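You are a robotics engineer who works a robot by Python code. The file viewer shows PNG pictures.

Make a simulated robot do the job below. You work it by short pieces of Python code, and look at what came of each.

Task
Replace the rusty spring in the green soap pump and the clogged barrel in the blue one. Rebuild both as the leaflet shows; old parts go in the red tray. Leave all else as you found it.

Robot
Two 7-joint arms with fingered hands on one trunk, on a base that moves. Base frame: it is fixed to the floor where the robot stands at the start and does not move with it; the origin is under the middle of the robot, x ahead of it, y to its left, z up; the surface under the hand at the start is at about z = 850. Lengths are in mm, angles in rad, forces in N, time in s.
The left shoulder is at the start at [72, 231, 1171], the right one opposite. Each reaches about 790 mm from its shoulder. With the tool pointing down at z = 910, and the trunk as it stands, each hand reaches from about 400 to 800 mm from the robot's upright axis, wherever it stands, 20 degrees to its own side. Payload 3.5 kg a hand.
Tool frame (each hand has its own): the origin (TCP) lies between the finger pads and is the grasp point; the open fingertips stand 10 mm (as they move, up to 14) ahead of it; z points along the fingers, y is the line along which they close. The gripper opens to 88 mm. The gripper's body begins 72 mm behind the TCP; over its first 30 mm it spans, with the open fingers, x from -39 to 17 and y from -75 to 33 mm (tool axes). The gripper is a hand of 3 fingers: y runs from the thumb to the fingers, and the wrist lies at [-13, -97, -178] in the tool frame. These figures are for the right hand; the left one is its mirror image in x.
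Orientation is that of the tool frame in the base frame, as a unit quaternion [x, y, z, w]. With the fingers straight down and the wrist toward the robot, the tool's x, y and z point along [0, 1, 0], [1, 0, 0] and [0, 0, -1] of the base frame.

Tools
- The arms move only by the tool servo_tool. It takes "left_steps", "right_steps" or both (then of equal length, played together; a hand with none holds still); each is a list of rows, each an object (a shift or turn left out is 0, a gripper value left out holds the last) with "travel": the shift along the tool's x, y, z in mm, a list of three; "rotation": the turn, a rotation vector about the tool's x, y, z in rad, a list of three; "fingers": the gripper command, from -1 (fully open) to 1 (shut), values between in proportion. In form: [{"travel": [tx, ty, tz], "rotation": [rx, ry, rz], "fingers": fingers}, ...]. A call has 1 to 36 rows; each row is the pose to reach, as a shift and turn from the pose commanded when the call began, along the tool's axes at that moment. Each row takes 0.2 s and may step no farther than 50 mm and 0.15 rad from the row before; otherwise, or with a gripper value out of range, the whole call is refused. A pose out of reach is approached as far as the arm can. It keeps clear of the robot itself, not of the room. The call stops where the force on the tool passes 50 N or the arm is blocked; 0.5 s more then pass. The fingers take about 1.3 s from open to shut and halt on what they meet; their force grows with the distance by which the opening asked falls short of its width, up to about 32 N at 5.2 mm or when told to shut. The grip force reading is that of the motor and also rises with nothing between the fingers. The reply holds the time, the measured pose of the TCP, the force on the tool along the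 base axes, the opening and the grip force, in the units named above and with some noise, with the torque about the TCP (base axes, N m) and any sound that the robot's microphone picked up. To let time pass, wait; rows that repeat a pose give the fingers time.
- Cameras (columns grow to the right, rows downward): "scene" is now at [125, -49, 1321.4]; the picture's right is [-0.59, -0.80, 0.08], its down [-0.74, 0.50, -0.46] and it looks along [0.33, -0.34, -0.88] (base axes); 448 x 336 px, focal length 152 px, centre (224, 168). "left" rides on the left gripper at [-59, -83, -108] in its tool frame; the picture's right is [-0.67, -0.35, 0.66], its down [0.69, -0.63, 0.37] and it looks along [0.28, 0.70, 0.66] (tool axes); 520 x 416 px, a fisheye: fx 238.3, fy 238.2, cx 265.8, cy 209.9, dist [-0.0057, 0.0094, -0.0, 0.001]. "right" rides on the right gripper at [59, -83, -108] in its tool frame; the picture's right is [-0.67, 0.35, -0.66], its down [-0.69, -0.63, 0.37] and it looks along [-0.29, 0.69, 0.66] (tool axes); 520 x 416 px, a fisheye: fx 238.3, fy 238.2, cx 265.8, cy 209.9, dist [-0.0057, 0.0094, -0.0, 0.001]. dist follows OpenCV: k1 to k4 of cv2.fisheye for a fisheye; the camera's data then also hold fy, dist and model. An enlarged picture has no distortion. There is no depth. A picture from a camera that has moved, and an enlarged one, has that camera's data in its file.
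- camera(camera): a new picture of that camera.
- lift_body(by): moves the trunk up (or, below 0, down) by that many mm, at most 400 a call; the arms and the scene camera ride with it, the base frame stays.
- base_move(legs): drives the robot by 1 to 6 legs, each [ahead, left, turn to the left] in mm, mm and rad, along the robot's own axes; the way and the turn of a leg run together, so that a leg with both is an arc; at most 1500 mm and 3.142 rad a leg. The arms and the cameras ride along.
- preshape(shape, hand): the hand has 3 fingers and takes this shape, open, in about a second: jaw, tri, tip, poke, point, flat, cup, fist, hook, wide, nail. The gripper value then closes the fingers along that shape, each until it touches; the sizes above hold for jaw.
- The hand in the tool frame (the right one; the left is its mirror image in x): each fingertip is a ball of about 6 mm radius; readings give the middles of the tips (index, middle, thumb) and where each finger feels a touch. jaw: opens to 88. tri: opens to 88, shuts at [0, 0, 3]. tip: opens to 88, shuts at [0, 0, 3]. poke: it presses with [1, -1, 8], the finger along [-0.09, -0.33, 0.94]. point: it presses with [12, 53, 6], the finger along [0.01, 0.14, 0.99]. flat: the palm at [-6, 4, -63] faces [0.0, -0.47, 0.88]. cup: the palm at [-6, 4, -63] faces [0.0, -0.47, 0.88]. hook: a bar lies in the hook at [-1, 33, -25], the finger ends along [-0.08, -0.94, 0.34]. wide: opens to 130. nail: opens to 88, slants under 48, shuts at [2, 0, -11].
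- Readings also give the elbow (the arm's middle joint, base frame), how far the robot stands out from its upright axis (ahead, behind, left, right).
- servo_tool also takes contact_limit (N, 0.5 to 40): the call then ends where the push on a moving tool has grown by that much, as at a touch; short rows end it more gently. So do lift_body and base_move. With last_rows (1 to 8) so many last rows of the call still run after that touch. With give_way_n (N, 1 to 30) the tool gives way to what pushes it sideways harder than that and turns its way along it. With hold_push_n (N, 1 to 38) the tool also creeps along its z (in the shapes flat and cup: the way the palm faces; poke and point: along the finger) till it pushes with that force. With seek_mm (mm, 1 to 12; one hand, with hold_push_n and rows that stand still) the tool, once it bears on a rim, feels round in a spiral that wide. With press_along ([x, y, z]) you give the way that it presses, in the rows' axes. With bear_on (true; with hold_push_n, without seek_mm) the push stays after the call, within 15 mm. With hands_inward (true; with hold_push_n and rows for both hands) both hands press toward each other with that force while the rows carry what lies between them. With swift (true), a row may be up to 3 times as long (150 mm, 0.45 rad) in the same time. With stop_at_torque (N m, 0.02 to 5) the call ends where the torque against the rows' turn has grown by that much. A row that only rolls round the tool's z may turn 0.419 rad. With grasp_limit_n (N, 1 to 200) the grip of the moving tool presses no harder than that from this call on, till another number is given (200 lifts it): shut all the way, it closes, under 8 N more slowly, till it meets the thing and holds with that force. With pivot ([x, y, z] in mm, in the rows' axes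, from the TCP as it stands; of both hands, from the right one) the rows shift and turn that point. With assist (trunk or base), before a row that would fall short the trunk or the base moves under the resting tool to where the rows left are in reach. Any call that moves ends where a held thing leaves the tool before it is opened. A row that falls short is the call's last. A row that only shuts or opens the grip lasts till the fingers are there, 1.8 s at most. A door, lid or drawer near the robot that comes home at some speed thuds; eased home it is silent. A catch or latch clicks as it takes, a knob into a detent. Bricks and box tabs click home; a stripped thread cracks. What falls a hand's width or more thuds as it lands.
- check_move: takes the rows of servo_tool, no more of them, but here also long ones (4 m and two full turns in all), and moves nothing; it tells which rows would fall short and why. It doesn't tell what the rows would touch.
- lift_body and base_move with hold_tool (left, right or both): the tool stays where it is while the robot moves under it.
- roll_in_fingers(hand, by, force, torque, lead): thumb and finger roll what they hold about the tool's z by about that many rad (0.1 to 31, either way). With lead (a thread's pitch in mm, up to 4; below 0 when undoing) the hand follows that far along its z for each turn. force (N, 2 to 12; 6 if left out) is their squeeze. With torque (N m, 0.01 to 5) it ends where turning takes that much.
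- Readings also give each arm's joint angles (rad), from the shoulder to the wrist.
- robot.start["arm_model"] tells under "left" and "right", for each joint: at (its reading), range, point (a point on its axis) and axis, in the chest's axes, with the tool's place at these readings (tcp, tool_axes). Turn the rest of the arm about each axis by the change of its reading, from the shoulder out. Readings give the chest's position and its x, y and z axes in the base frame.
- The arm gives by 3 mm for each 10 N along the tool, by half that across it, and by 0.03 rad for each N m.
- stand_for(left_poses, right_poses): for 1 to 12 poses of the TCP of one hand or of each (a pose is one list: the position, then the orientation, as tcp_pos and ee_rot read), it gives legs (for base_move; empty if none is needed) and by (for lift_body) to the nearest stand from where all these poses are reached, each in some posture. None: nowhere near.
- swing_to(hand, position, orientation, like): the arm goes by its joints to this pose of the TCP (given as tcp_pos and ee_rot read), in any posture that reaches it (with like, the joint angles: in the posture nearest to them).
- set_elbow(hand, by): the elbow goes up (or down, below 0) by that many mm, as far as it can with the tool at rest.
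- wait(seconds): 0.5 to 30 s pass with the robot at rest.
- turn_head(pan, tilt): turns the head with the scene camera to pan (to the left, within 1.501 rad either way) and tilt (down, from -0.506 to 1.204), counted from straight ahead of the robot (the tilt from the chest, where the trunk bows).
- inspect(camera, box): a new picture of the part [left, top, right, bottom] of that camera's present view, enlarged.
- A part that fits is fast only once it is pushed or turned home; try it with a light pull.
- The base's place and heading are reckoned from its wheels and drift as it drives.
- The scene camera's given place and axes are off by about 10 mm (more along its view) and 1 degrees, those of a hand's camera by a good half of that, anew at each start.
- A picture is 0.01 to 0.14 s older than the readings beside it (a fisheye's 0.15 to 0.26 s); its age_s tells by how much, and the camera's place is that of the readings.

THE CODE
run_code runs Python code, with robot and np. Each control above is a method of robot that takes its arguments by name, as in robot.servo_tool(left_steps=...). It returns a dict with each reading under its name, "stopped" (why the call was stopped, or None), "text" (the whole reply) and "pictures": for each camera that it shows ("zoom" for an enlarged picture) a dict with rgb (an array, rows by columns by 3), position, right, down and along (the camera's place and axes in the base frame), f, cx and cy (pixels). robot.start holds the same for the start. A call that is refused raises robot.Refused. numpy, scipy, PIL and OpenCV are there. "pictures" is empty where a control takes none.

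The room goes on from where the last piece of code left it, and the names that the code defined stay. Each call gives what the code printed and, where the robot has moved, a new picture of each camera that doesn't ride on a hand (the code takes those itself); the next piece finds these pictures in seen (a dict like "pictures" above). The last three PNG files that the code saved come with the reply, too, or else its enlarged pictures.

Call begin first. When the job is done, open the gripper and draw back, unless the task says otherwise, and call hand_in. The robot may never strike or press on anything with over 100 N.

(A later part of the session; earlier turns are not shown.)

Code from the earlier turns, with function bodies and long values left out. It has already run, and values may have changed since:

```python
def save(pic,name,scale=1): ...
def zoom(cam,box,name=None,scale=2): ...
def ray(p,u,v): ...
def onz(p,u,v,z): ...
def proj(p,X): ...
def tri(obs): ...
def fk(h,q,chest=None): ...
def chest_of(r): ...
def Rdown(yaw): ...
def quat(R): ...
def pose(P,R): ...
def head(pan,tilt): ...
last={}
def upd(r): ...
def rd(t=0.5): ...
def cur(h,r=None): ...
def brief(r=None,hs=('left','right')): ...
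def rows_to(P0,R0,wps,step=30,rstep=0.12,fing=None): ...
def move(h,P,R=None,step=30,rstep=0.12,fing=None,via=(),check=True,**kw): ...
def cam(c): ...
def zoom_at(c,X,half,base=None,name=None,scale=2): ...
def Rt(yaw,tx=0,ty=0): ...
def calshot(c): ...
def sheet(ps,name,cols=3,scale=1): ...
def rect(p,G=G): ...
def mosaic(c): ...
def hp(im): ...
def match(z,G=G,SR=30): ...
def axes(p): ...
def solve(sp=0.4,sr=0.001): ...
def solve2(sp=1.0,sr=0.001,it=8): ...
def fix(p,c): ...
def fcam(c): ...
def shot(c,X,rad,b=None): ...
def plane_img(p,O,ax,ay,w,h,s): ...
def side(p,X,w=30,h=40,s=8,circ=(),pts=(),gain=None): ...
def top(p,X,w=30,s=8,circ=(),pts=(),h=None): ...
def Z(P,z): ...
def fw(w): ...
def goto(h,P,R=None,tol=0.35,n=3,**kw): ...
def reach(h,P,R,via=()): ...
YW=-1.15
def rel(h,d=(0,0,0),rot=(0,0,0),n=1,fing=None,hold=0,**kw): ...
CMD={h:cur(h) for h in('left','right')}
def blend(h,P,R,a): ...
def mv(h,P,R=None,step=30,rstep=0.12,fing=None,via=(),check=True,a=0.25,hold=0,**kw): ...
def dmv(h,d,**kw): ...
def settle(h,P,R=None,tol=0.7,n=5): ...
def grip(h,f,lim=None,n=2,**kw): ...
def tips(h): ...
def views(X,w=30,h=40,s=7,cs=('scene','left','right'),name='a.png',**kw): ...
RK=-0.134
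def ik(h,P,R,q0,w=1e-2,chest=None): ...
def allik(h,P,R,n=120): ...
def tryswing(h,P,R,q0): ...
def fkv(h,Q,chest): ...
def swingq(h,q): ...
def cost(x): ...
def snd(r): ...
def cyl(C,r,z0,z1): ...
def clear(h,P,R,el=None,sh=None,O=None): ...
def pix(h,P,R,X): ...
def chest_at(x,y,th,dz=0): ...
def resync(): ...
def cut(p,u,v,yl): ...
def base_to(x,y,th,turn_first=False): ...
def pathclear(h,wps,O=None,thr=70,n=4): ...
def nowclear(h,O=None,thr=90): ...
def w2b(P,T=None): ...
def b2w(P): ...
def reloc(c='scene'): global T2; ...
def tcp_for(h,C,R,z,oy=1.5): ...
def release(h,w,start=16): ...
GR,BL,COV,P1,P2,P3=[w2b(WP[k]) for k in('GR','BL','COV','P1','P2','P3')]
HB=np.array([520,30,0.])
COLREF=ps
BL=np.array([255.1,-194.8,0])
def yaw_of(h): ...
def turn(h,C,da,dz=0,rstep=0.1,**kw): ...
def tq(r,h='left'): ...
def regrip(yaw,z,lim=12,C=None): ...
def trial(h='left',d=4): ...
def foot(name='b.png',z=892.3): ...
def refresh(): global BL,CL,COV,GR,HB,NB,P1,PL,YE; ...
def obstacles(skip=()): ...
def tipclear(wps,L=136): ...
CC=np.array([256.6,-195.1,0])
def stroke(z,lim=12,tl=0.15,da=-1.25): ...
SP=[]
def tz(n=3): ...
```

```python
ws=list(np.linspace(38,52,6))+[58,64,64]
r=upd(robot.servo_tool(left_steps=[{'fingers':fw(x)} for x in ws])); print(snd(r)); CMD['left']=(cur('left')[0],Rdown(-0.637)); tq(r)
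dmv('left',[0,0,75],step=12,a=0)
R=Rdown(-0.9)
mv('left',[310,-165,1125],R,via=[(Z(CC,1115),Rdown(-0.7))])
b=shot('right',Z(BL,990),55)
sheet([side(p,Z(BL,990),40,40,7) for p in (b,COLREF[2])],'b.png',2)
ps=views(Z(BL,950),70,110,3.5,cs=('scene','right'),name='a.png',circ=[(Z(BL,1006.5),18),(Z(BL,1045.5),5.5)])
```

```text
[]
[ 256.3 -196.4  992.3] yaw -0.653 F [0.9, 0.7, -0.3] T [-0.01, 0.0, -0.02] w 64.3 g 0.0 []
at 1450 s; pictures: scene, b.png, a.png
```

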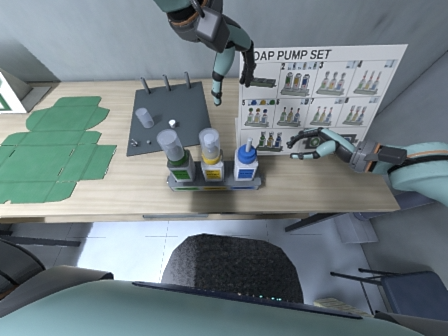

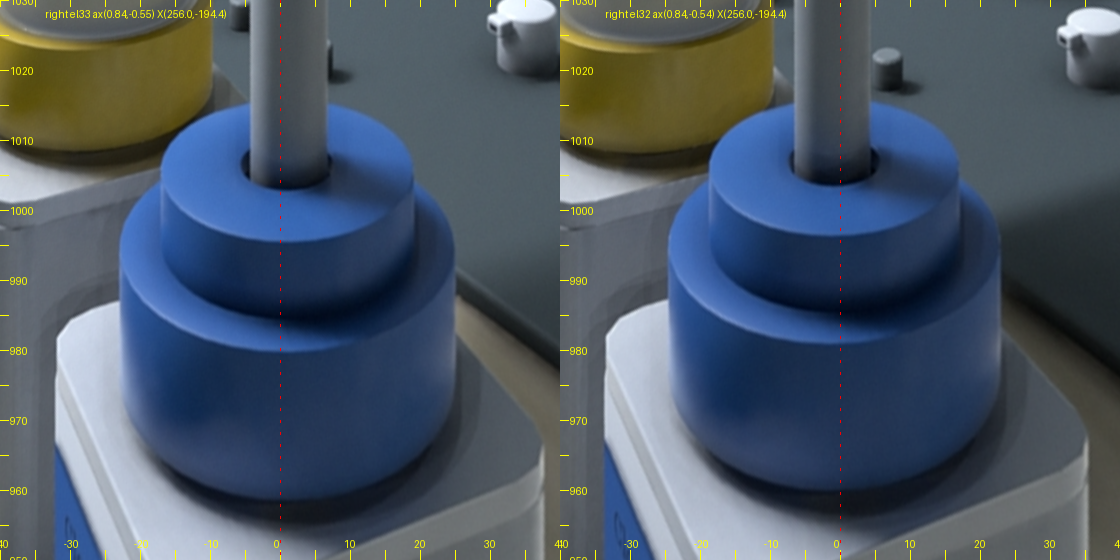

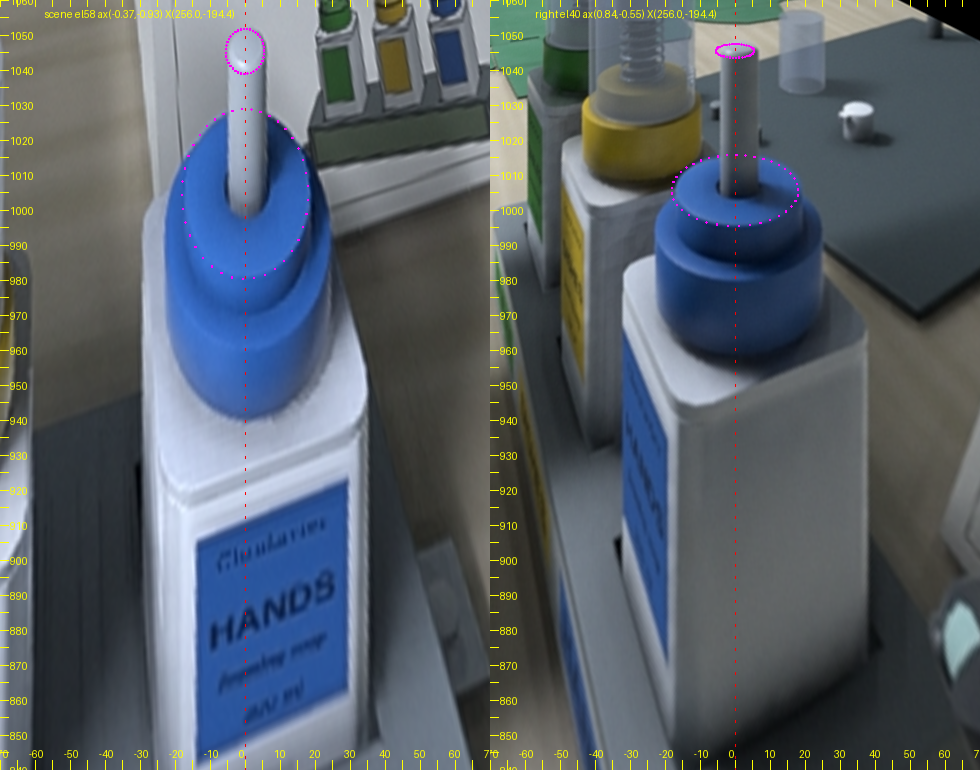

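```python
R=Rdown(YW)
mv('left',Z(P1,1010),R,via=[([390,-70,1125],Rdown(-1.0)),([430,100,1110],R)],fing=fw(36))
print(pathclear('left',[(Z(P1,876),R)]))
mv('left',Z(P1,915),R,step=20)
brief(hs=('left',))
ps=views(Z(P1,872),25,28,10,cs=('scene','left'),name='b.png',circ=[(Z(P1,857),8.75),(Z(P1,880),8.75)])
```

```text
{'parts': (9, 'tip', [443.0, 169.0, 876.0]), 'table': (11, 'tip', [443.0, 169.0, 876.0])}
left [439.6 168.  914.3] z [0.0, 0.0, -1.0] yaw -1.152 F [0.2, 0.6, 0.5] T [-0.01, 0.05, 0.0] w 35.9 g 0.0 elb [178.6, 375.7, 1218.5]
at 1456 s; pictures: scene, b.png
```

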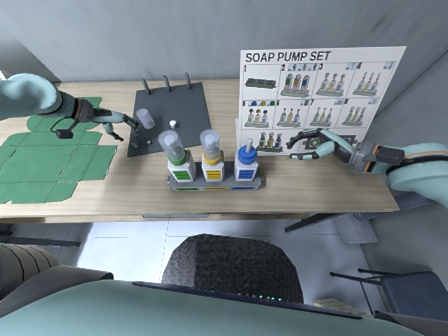

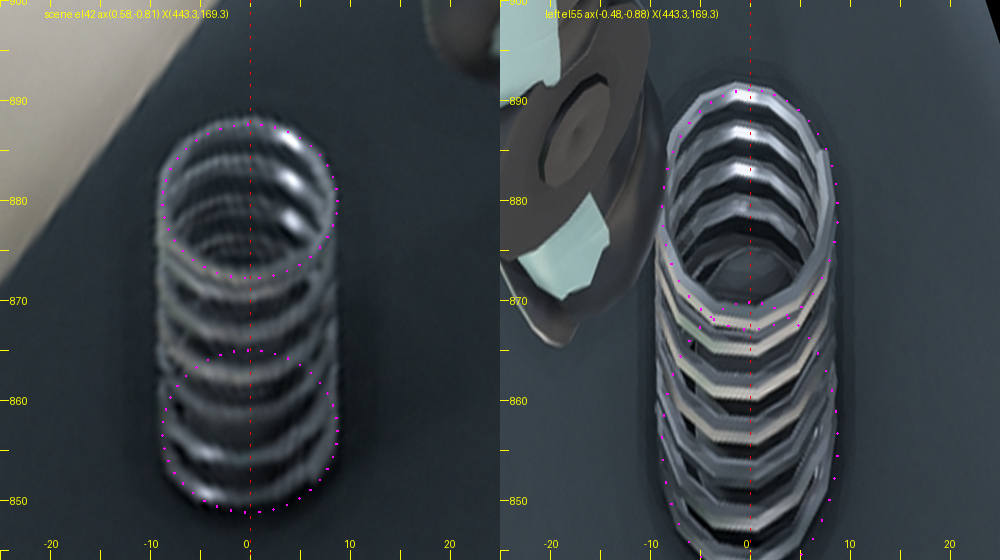

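```python
C=P1+np.array([0,0.3,0])
P=tcp_for('left',C,R,876,oy=0.8)
mv('left',Z(P,895),R,step=10); print(settle('left',Z(P,895),R))
mv('left',P,R,step=5,a=0); print(settle('left',P,R)); 
T=tips('left'); print((T[0]+T[1])/4+T[2]/2,C)
r=grip('left',1,lim=5.5); brief(hs=('left',)); print(last['left_fingertips'])
r=dmv('left',[0,0,24],step=3,a=0); rd(0.6); brief(hs=('left',))
ps=views(Z(P1,892),25,33,9,cs=('scene','left'),name='b.png',circ=[(Z(P1,881),8.75),(Z(P1,904),8.75)])
```

```text
[-0.1 -1.6  0. ]
[ 0.2 -0.4 -0.6]
[443.7  168.64 872.88] [443.28 169.64   0.  ]
left [443.  168.3 875.4] z [0.0, 0.0, -1.0] yaw -1.154 F [-0.8, 0.4, 1.3] T [0.0, -0.01, 0.0] w 11.1 g 5.0 elb [197.2, 366.1, 1209.2]
  > left_touch: [[-3.9, 6.1, 2.7], [4.5, 2.6, 3.3], [-0.5, -11.1, 1.8]]
[[-5.4, 9.7, 3.1], [9.0, 5.2, 2.7], [-0.5, -15.8, 2.0]]
left [443.1 167.2 900.6] z [-0.002, -0.002, -1.0] yaw -1.154 F [-0.6, 0.2, 0.1] T [-0.01, -0.03, -0.02] w 9.8 g 3.5 elb [182.6, 371.1, 1217.0]
  > left_touch: [[-3.7, 5.6, 3.6], [5.7, 0.7, 4.4], [-0.8, -12.5, 3.2]]
at 1470 s; pictures: scene, b.png
```

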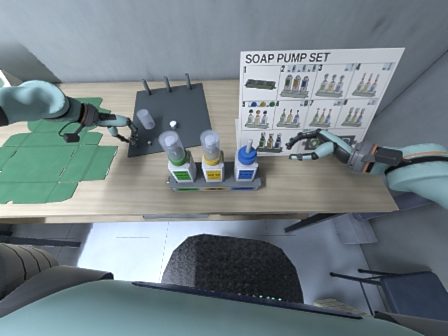

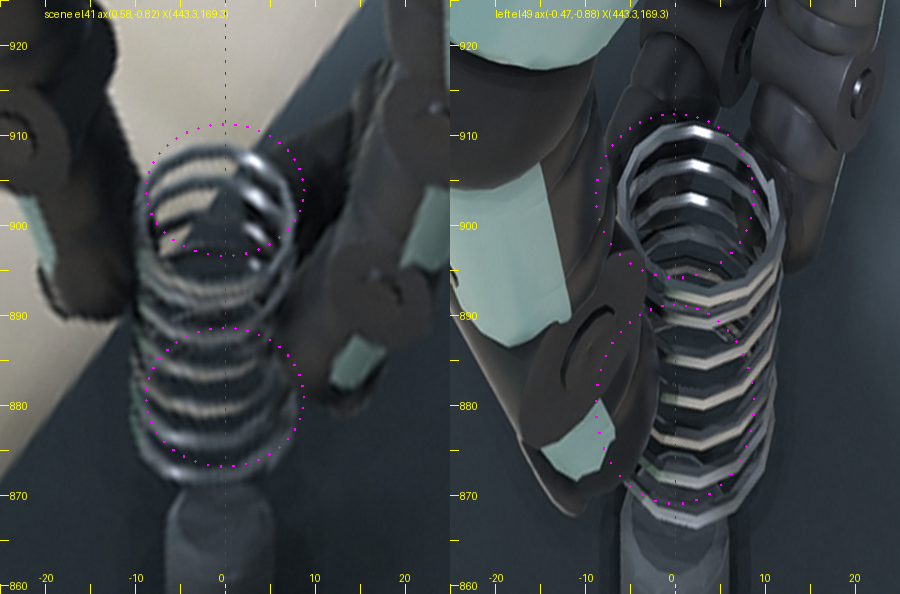

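```python
ST=np.array([256.9,-195.4,0])
R0=R; R=Rdown(-1.0)
mv('left',[390,-70,1125],R,via=[(Z(P1,1010),R0),([430,100,1110],R0)],step=25)
P=Z(ST,1074)+2.1*R[:,0]+2.4*R[:,1]
mv('left',P,R,via=[(Z(P,1115),R)],step=20); print(settle('left',P,R)); brief(hs=('left',))
ps=views(Z(ST,1055),22,32,10,name='a.png',circ=[(Z(ST,1045.5),5.5)])
```

```text
[0.04 0.08 0.7 ]
left [ 260.  -196.2 1074.7] z [0.001, -0.004, -1.0] yaw -1.001 F [-0.7, 0.3, 0.4] T [0.02, -0.04, 0.02] w 9.6 g 3.6 elb [247.5, 158.6, 1363.7]
  > left_touch: [[-4.1, 5.5, 3.1], [5.8, 0.2, 2.8], [-1.2, -12.8, 3.0]]
at 1482 s; pictures: scene, a.png
```

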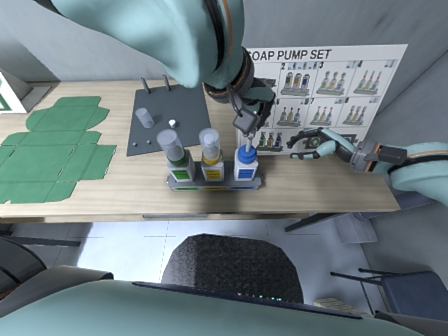

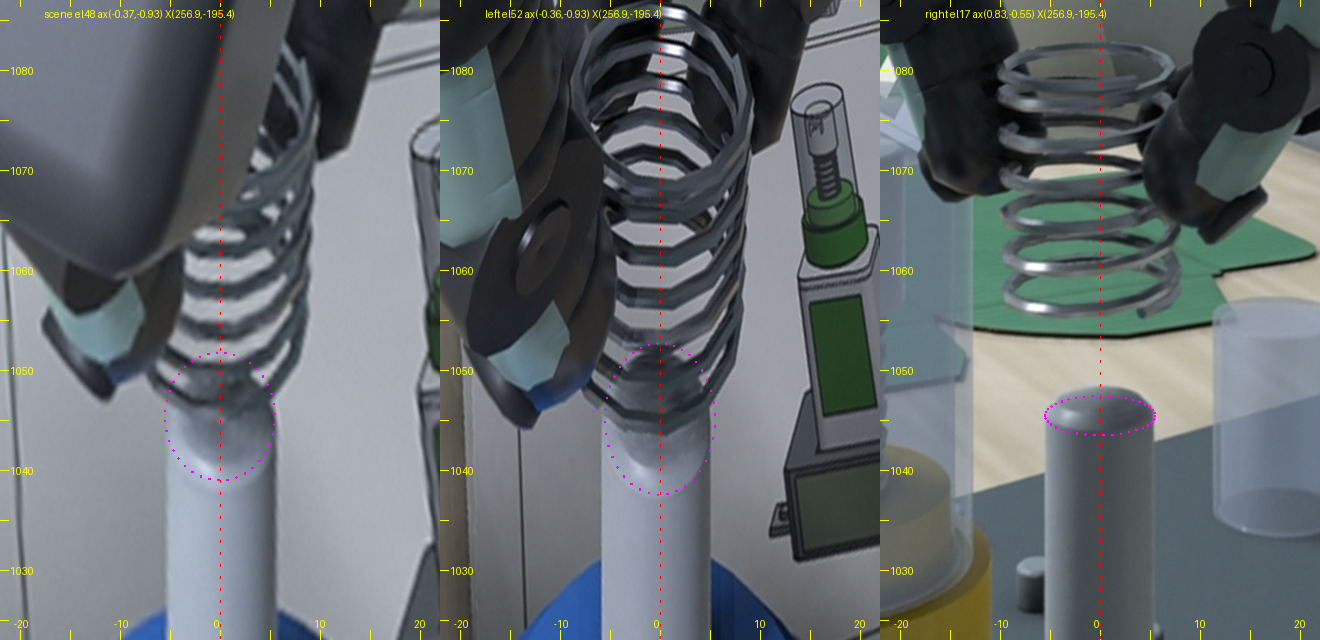

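```python
P=np.array([260.7,-196.6,1066])
mv('left',P,R,step=4,a=0); print(settle('left',P,R,tol=0.6,n=4))
r=mv('left',Z(P,1050),R,step=1.5,a=0,contact_limit=2.5); rd(0.5); brief(hs=('left',))
ps=views(Z(ST,1040),22,28,10,cs=('left','right'),name='a.png')
if not r['stopped']:
    r=mv('left',Z(P,1025),R,step=1.5,a=0,contact_limit=2.5); rd(0.5); brief(hs=('left',))
    ps=views(Z(ST,1020),22,32,10,cs=('left','right'),name='b.png')
```

```text
[0.1 0.4 0.1]
left [ 260.5 -196.9 1050.2] z [-0.001, 0.004, -1.0] yaw -0.999 F [-0.2, 0.3, -1.0] T [0.01, -0.02, 0.0] w 8.7 g 3.8 elb [257.4, 148.7, 1354.5]
  > left_touch: [[-3.8, 5.8, 3.2], [4.7, 0.0, 3.2], [-1.3, -11.6, 2.5]]
left [ 260.1 -197.8 1025.2] z [-0.001, 0.004, -1.0] yaw -0.999 F [0.3, 0.5, 0.5] T [0.03, -0.01, 0.0] w 8.8 g 3.7 elb [268.2, 141.3, 1341.6]
  > left_touch: [[-3.3, 5.8, 2.6], [4.4, 0.4, 2.7], [-0.8, -11.7, 3.4]]
at 1492 s; pictures: scene, a.png, b.png
```

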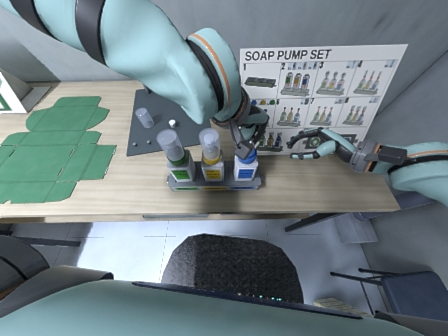

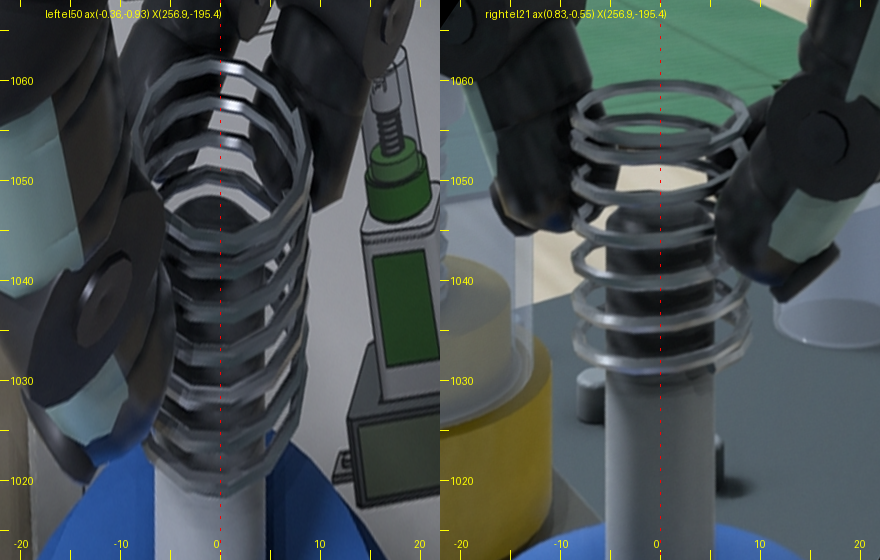

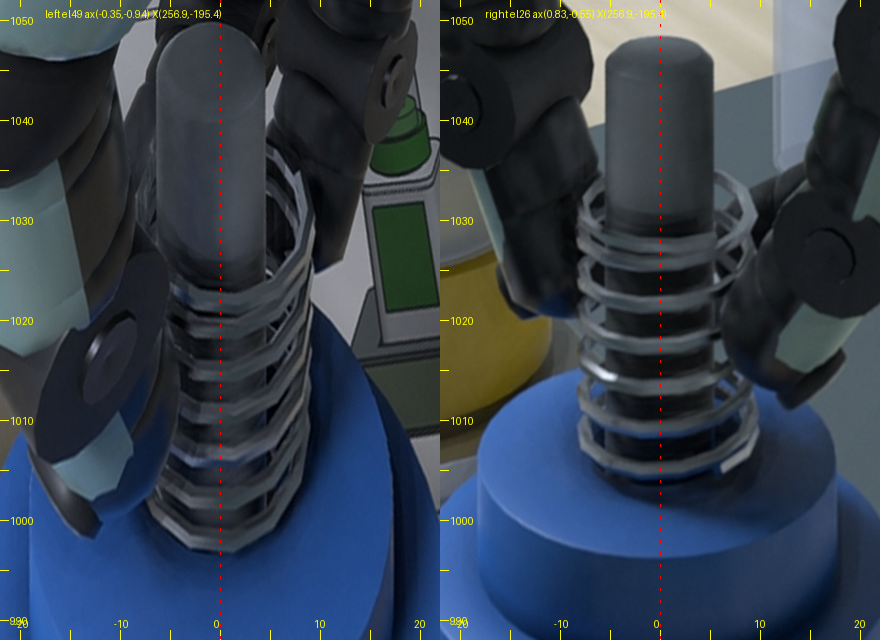

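```python
r=dmv('left',[-0.3,1.0,-1.8],step=0.7,a=0,contact_limit=2.5); rd(0.5); brief(hs=('left',))
CMD['left']=(cur('left')[0],R)
release('left',36,10)
dmv('left',[0,0,50],step=8,a=0)
mv('left',[310,-165,1125],R,via=[(Z(ST,1115),R)])
ps=views(Z(ST,1025),25,32,10,cs=('scene','right'),name='b.png',circ=[(Z(ST,1045.5),5.5)])
```

```text
left [ 260.4 -196.  1025.2] z [-0.001, 0.004, -1.0] yaw -0.999 F [-0.6, 0.8, 0.2] T [0.0, -0.01, 0.01] w 8.8 g 4.1 elb [269.6, 138.2, 1341.7]
  > left_touch: [[-3.5, 5.7, 2.8], [5.6, 0.0, 3.4], [-0.7, -12.8, 2.8]]
at 1500 s; pictures: scene, b.png
```

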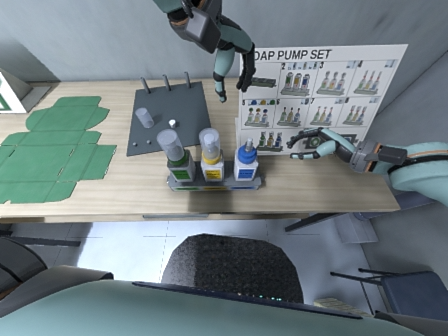

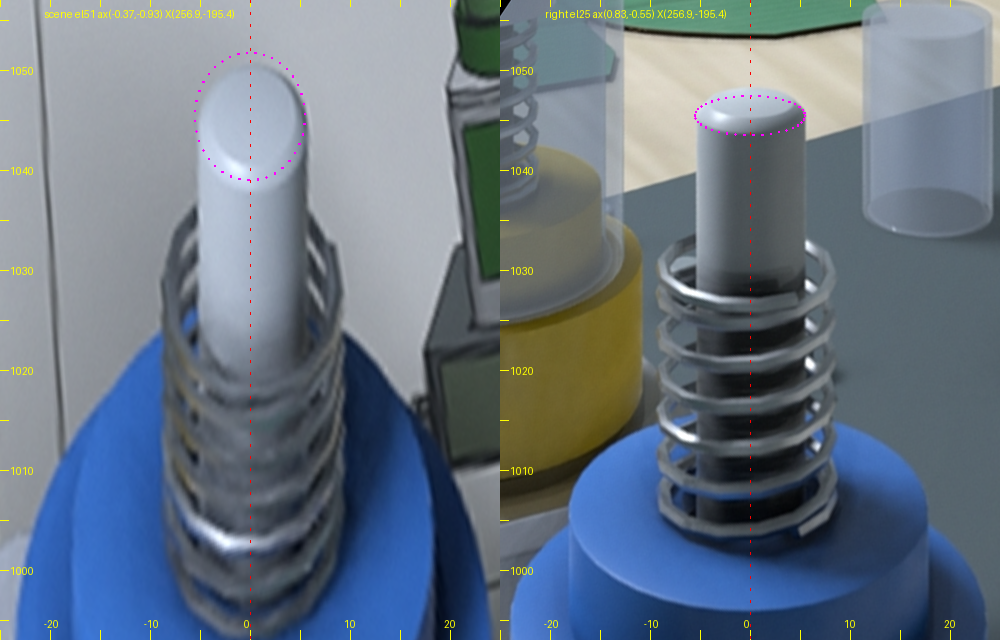

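```python
R=Rdown(-1.25)
mv('left',Z(HB,1030),R,via=[([390,-70,1125],Rdown(-1.1))],fing=fw(42))
mv('left',Z(HB,925),R,step=20); rd(0.5); brief(hs=('left',))
fr=np.array([np.cos(RK+np.pi),np.sin(RK+np.pi),0]); print(RK,fr)
ps=views(Z(HB,870),25,28,9,cs=('scene','left'),name='b.png',circ=[(Z(HB,857),11),(Z(HB,879),11)])
sheet([top(p,Z(HB,878),25,10,circ=[(Z(HB,879),11)],pts=[Z(HB,878)+fr*k for k in (0,11,14,17,20)]) for p in ps],'a.png',2)
```

```text
left [520.7  31.5 921.7] z [-0.004, -0.001, -1.0] yaw -1.251 F [-0.1, -0.2, 0.7] T [-0.01, 0.0, 0.01] w 39.6 g 0.1 elb [280.6, 292.8, 1189.8]
-0.134 [-0.99  0.13  0.  ]
at 1505 s; pictures: scene, b.png, a.png
```

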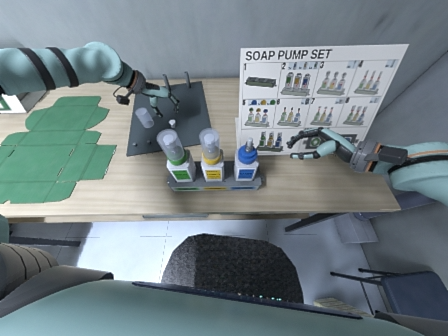

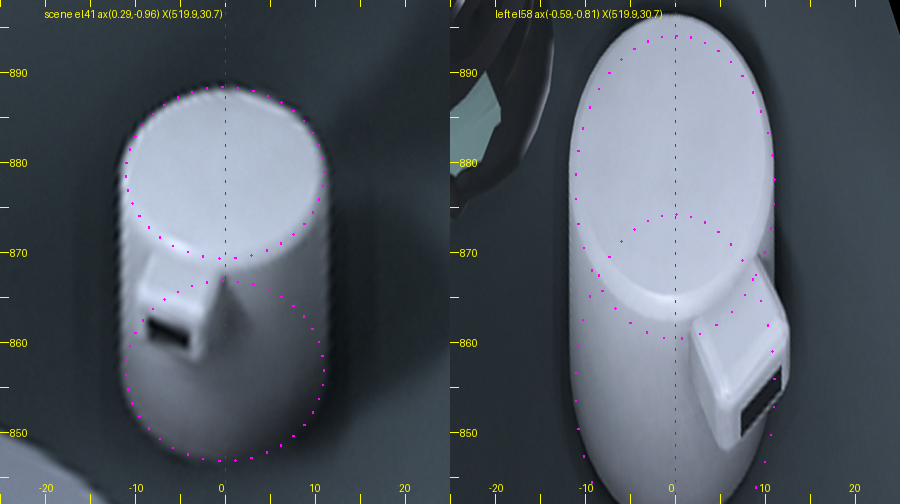

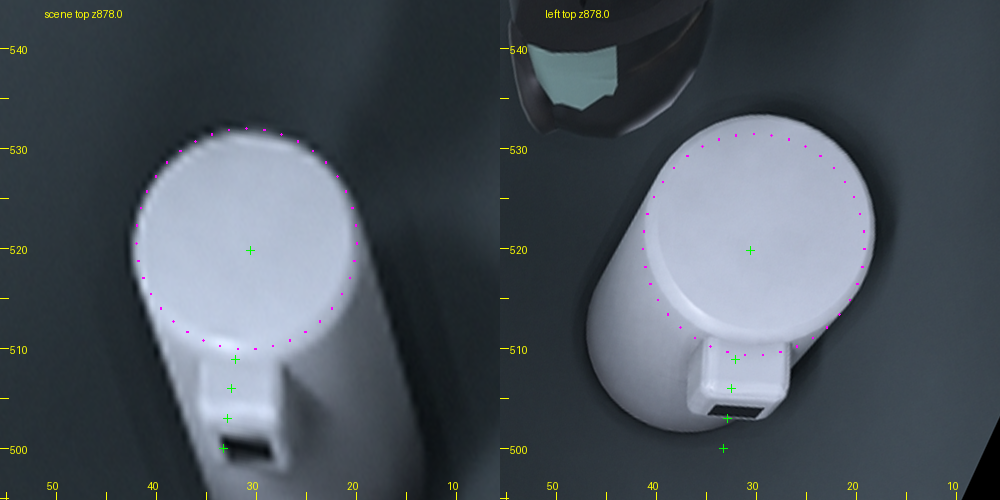

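```python
R=Rdown(-1.14)
C=HB+np.array([0.4,0.2,0])
P=tcp_for('left',C,R,872,oy=1.0)
mv('left',Z(P,895),R,step=10); print(settle('left',Z(P,895),R))
mv('left',P,R,step=5,a=0); print(settle('left',P,R)); 
T=tips('left'); print((T[0]+T[1])/4+T[2]/2,C)
r=grip('left',1,lim=7); brief(hs=('left',)); print(last['left_fingertips'])
r=dmv('left',[0,0,24],step=4,a=0); rd(0.6); brief(hs=('left',))
ps=views(Z(HB,893),25,28,9,cs=('scene','left'),name='b.png',circ=[(Z(HB,881),11),(Z(HB,903),11)])
sheet([top(p,Z(HB,902),25,10,circ=[(Z(HB,903),11)],pts=[Z(HB,902)+fr*k for k in (0,11,14,17,20)]) for p in ps],'a.png',2)
```

```text
[ 0.53  1.33 -0.5 ]
[-0.57 -0.07 -0.4 ]
[520.41  29.81 868.42] [520.26  30.9    0.  ]
left [519.3  29.6 871.5] z [0.0, 0.0, -1.0] yaw -1.140 F [-0.2, 0.5, 0.6] T [-0.01, 0.0, 0.01] w 16.3 g 4.9 elb [286.6, 284.3, 1170.8]
  > left_touch: [[-4.1, 11.4, 2.3], [6.7, 8.7, 3.2], [-0.1, -11.3, 2.1]]
[[-4.7, 14.9, 2.6], [9.4, 12.4, 4.1], [-0.1, -15.4, 1.6]]
left [520.3  28.3 894.9] z [0.0, 0.0, -1.0] yaw -1.140 F [0.0, 0.4, 1.0] T [-0.05, -0.01, 0.01] w 16.2 g 4.8 elb [278.9, 288.8, 1185.8]
  > left_touch: [[-4.4, 10.9, 2.8], [6.8, 8.8, 4.7], [-1.0, -10.2, 1.7]]
at 1518 s; pictures: scene, b.png, a.png
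```

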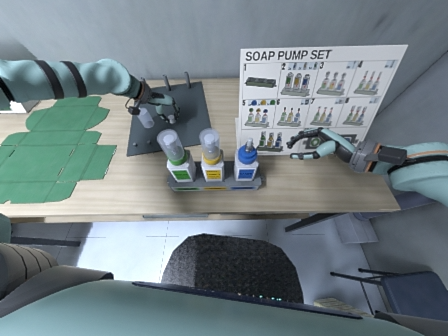

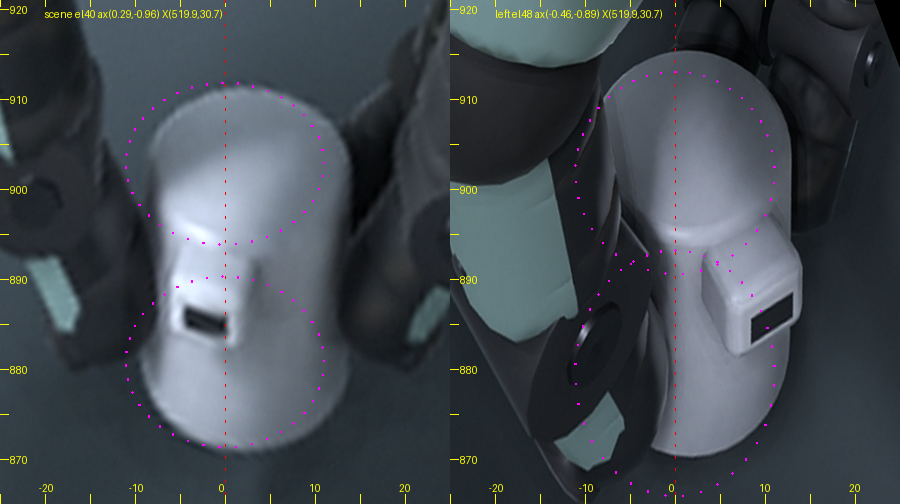

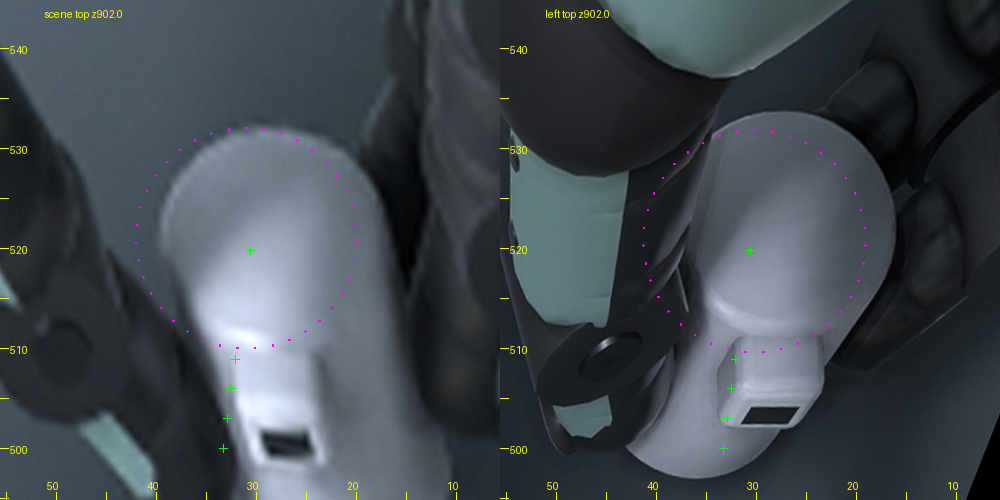

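```python
R0=R; R=Rdown(-1.27)
mv('left',[390,-70,1125],R,via=[(Z(HB,1030),R0)],step=25)
P=Z(ST,1068)-0.8*R[:,0]
print(pathclear('left',[(Z(P,1120),R),(P,R),(Z(P,1044),R)]))
mv('left',P,R,via=[(Z(P,1118),R)],step=18); print(settle('left',P,R)); brief(hs=('left',))
ps=views(Z(ST,1055),22,32,10,name='a.png',circ=[(Z(ST,1045.5),5.5)])
sheet([top(p,Z(ST,1074),25,10,circ=[(Z(ST,1075),11)],pts=[Z(ST,1074)+fr*k for k in (0,11,14,17,20)]) for p in ps[:2]],'b.png',2)
```

```text
{'y': (18, 'fing', [256.0, -196.0, 1044.0]), 'b': (-5, 'tip', [256.0, -196.0, 1062.0])}
[-0.24 -0.26  0.2 ]
left [ 255.9 -195.9 1068.2] z [0.002, 0.002, -1.0] yaw -1.270 F [-0.4, 0.4, 0.2] T [0.02, 0.0, 0.0] w 14.5 g 5.4 elb [257.4, 169.3, 1350.4]
  > left_touch: [[-4.6, 9.3, 2.2], [7.4, 8.2, 4.3], [-0.2, -11.5, 2.6]]
at 1527 s; pictures: scene, a.png, b.png
```

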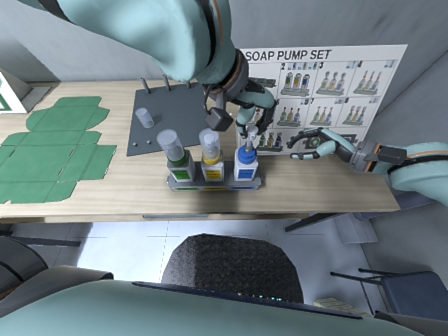

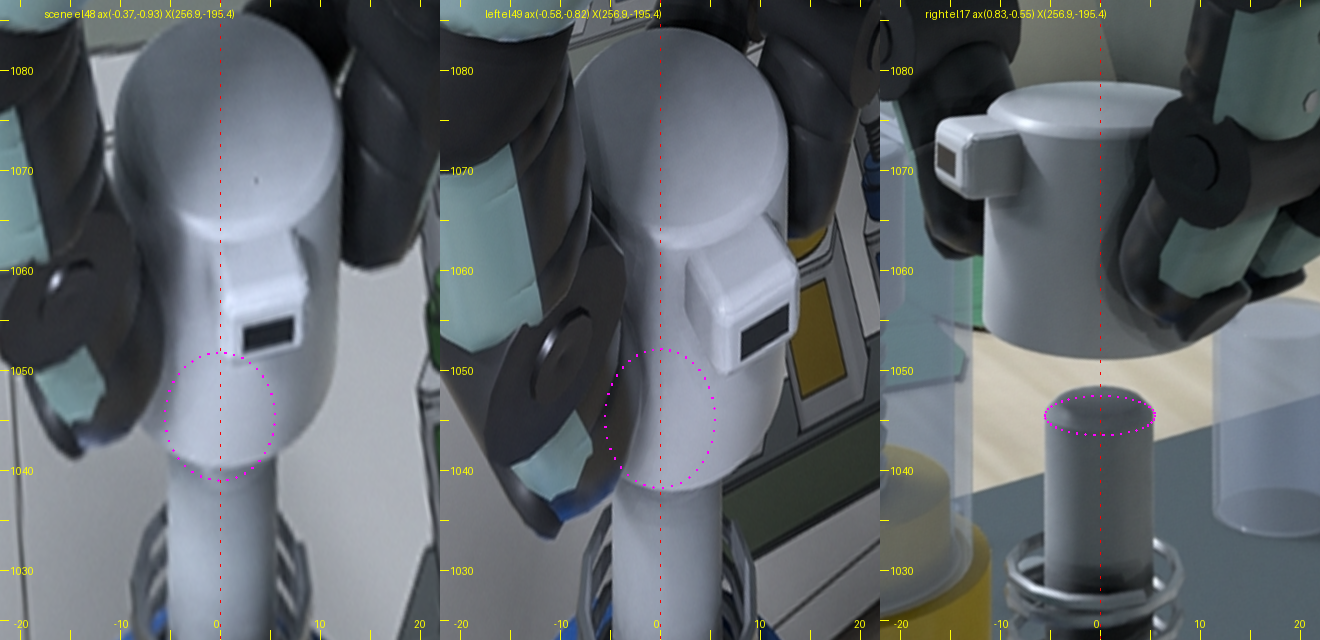

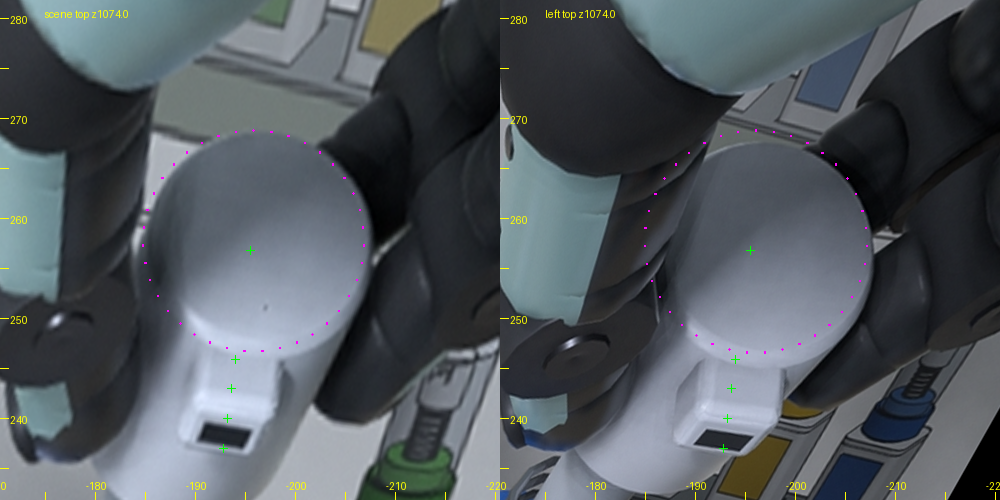

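```python
P=np.array([256.2,-195.7,1063])
mv('left',P,R,step=3,a=0); print(settle('left',P,R,tol=0.5,n=5))
r=mv('left',Z(P,1042),R,step=1.0,a=0,contact_limit=3); rd(0.5); brief(hs=('left',)); print(snd(r))
ps=views(Z(ST,1040),22,30,10,name='a.png')
```

```text
[-0.1 -0.2  0.8]
STOPPED stopped in row 12 (left hand): the force on the tool changed by as much as was asked; the commanded pose now lies on the row's line, as far along as the tool got
left [ 256.  -195.8 1054.3] z [0.002, 0.002, -1.0] yaw -1.270 F [-0.1, -0.3, 0.1] T [0.02, -0.03, -0.04] w 15.1 g 4.9 elb [259.2, 165.6, 1351.3]
  > left_touch: [[-3.4, 10.2, 3.5], [8.4, 8.6, 3.9], [-0.3, -11.3, 2.6]]
[]
at 1536 s; pictures: scene, a.png
```

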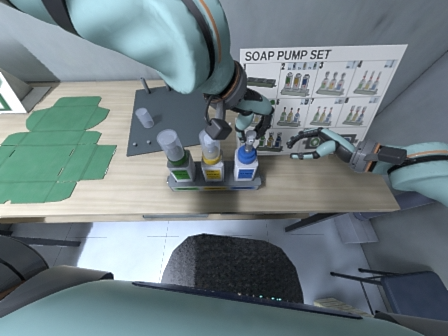

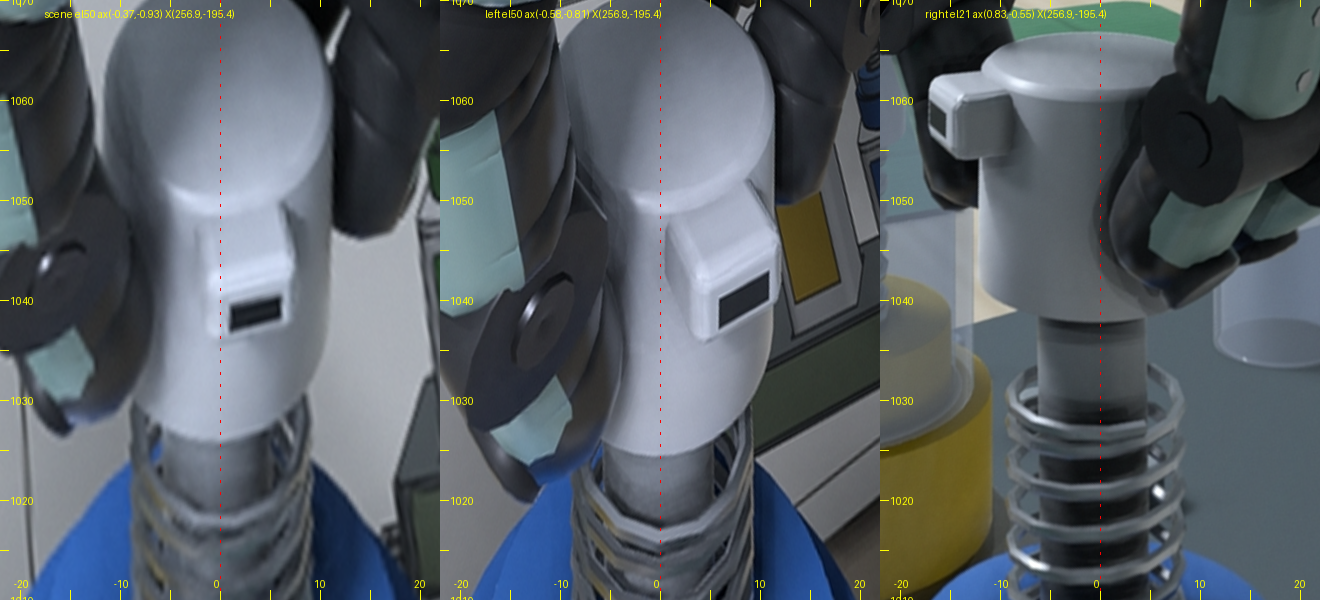

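```python
CMD['left']=(cur('left')[0],R)
r=grip('left',1,lim=11); tq(r)
for k in range(8):
    r=dmv('left',[0,0,-2.0],step=0.7,a=0,check=False,contact_limit=12); s=snd(r); rd(0.5); print(s,end=' '); tq(last)
    if s or last['left_ft_force'][2]>14 or np.hypot(*last['left_ft_force'][:2])>5 or cur('left')[0][2]<1042.5: break
print(last['left_touch'])
ps=views(Z(ST,1040),22,30,10,name='a.png')
```

```text
[ 255.9 -195.8 1054.4] yaw -1.270 F [0.6, -0.6, 0.6] T [0.02, 0.02, -0.02] w 13.5 g 7.5 []
[] [ 255.  -194.1 1053. ] yaw -1.270 F [-0.4, -1.0, 3.4] T [-0.03, 0.0, 0.03] w 14.6 g 10.6 []
[] [ 255.8 -194.5 1050.1] yaw -1.270 F [0.3, -0.7, 2.0] T [0.04, 0.01, -0.03] w 14.6 g 11.0 []
[] [ 257.3 -195.5 1050.5] yaw -1.270 F [-0.9, 0.8, 3.9] T [0.0, -0.03, 0.02] w 14.6 g 11.3 []
[] [ 257.  -195.6 1049.3] yaw -1.270 F [-0.5, 0.2, 7.6] T [0.0, -0.01, 0.0] w 14.7 g 10.5 []
[] [ 255.2 -195.1 1047.4] yaw -1.270 F [0.0, 0.2, 9.2] T [0.0, -0.06, 0.0] w 14.8 g 11.4 []
[] [ 255.4 -194.1 1046.7] yaw -1.270 F [1.1, -1.0, 9.4] T [-0.01, 0.0, 0.0] w 14.8 g 11.4 []
['heard: snap'] [ 254.9 -195.4 1044.6] yaw -1.270 F [1.4, -0.4, 7.5] T [0.03, 0.01, -0.02] w 14.8 g 10.7 []
[[-5.0, 11.4, 3.0], [7.3, 8.9, 4.0], [-1.4, -10.5, 3.4]]
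at 1546 s; pictures: scene, a.png
```

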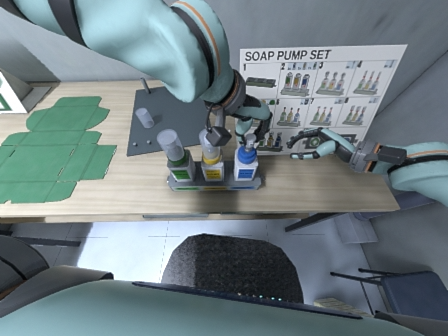

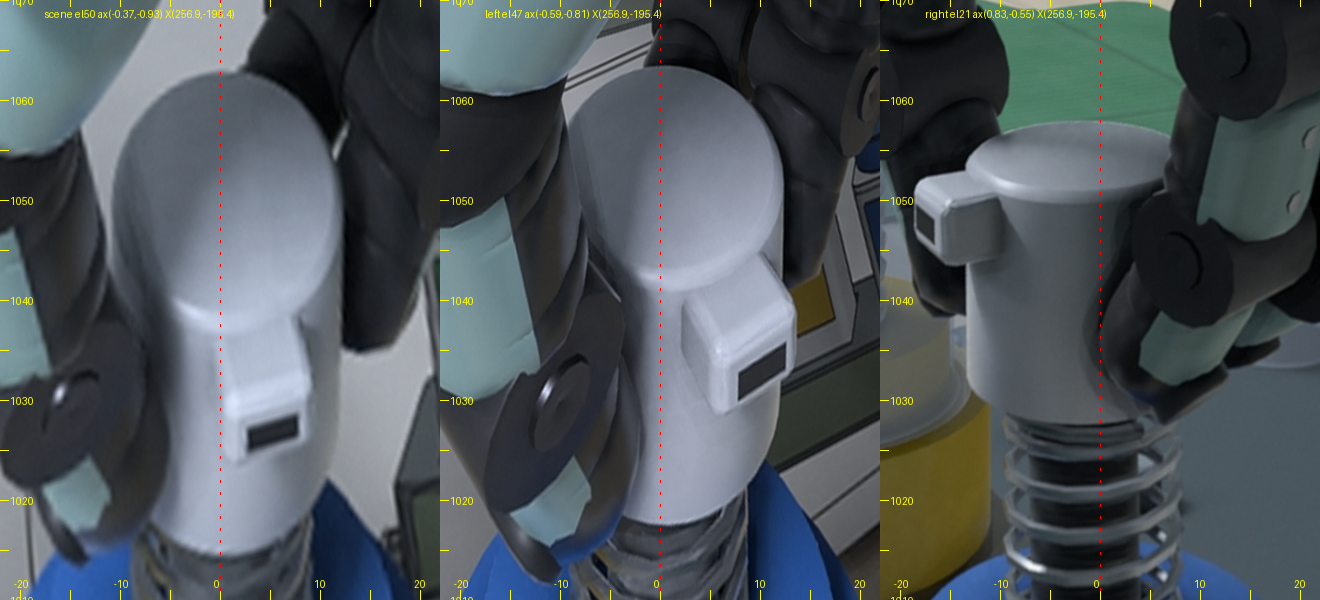

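```python
CMD['left']=(cur('left')[0],R)
release('left',40,16)
dmv('left',[0,0,55],step=8,a=0)
R=Rdown(-1.0)
mv('left',Z(ST,1105),R); rd(0.5)
h0=[shot(c,Z(ST,1040),33) for c in ('scene','right')]
sheet([side(p,Z(ST,1040),22,30,10,circ=[(Z(ST,1053),11.5)]) for p in h0],'a.png',2)
r=upd(robot.preshape(shape='poke',hand='left')); print(r['left_fingertips']); brief(hs=('left',))
```

```text
[[-1.4, 4.4, 4.1], [8.8, -2.4, -36.8], [-8.8, 1.3, -31.9]]
left [ 259.4 -196.4 1101.5] z [-0.004, -0.009, -1.0] yaw -1.008 F [0.9, 0.7, 0.1] T [0.01, 0.0, -0.01] w 0.0 g 0.0 elb [224.3, 160.8, 1386.7]
at 1554 s; pictures: scene, a.png
```

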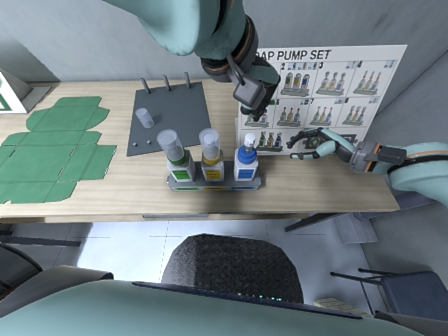

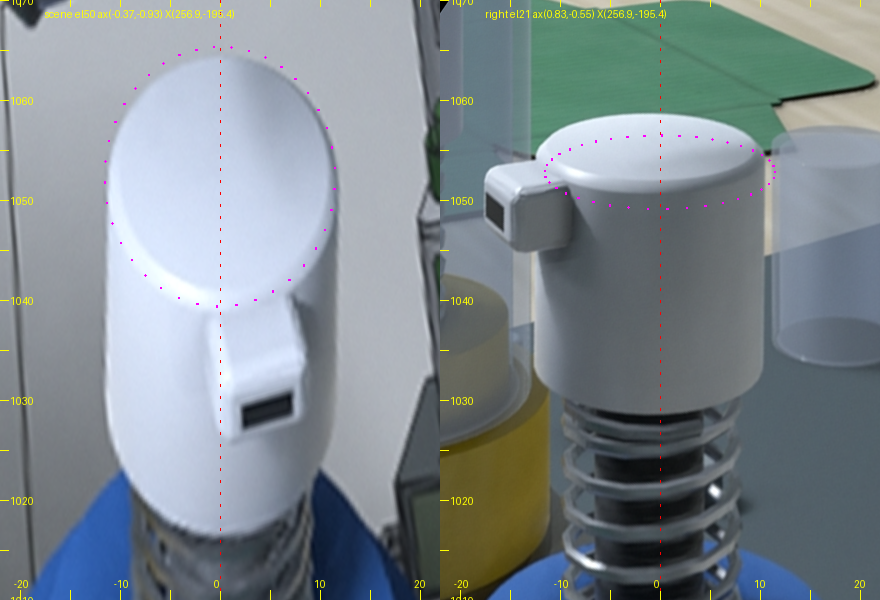

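```python
HC=np.array([255.8,-195.2,0])
CMD['left']=(cur('left')[0],R)
P=Z(HC,1070)+1.3*R[:,0]-3.0*R[:,1]
mv('left',P,R,step=10); print(settle('left',P,R,n=4)); print(tips('left')[0])
r=mv('left',Z(P,1054),R,step=1.0,a=0,contact_limit=12); print(snd(r)); rd(0.5); brief(hs=('left',))
h1=shot('right',Z(ST,1040),33)
CMD['left']=(cur('left')[0],R)
dmv('left',[0,0,40],step=6,a=0); rd(0.5)
h2=shot('right',Z(ST,1040),33)
sheet([side(p,Z(ST,1040),22,30,10,circ=[(Z(HC,1053),11.5)]) for p in (h0[1],h1,h2)],'a.png',3)
```

```text
[-0.07  0.07  0.6 ]
[ 253.98 -193.89 1067.71]
STOPPED stopped in row 16 (left hand): the force on the tool changed by as much as was asked; the commanded pose now lies on the row's line, as far along as the tool got
[]
left [ 255.4 -192.4 1061.7] z [-0.001, -0.002, -1.0] yaw -0.999 F [-0.3, 0.2, 3.3] T [0.02, 0.02, 0.0] w 0.0 g 0.0 elb [234.0, 148.4, 1377.3]
  > left_touch: [[-4.0, 2.4, 8.8], -, -]
at 1565 s; pictures: scene, a.png
```

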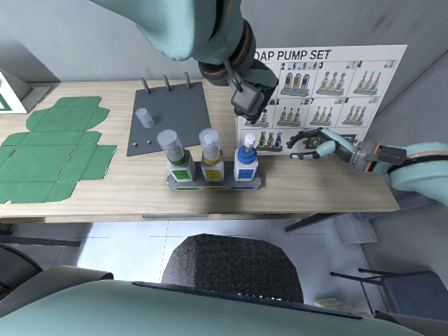

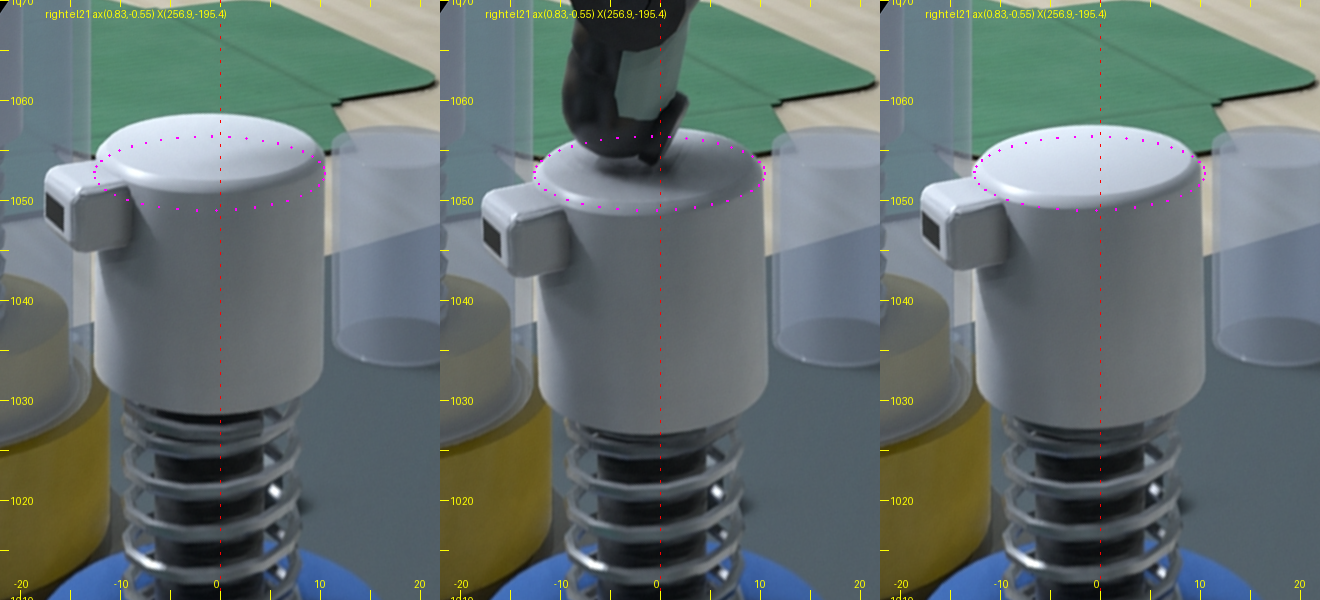

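```python
P=Z(HC,1068)+np.array([0.8,0,0])+3.0*R[:,0]-2.5*R[:,1]
mv('left',P,R,step=10); print(settle('left',P,R,n=4)); print(tips('left')[0])
r=mv('left',Z(P,1053),R,step=0.8,a=0,contact_limit=13); print(snd(r)); rd(0.5); brief(hs=('left',))
h1=shot('right',Z(ST,1040),33)
CMD['left']=(cur('left')[0],R)
dmv('left',[0,0,48],step=6,a=0); rd(0.5)
h3=shot('right',Z(ST,1040),33)
sheet([side(p,Z(ST,1040),22,30,10,circ=[(Z(HC,1053),11.5)]) for p in (h2,h1,h3)],'a.png',3)
```

```text
[-0.17 -0.62  0.6 ]
[ 256.43 -193.44 1065.1 ]
STOPPED stopped in row 15 (left hand): the force on the tool changed by as much as was asked; the commanded pose now lies on the row's line, as far along as the tool got
[]
left [ 256.8 -190.6 1062.8] z [-0.0, -0.006, -1.0] yaw -0.997 F [0.7, 1.2, 3.3] T [-0.04, 0.02, 0.02] w 0.0 g 0.0 elb [236.8, 154.3, 1374.6]
  > left_touch: [[-4.0, 4.1, 8.4], -, -]
at 1574 s; pictures: scene, a.png
```

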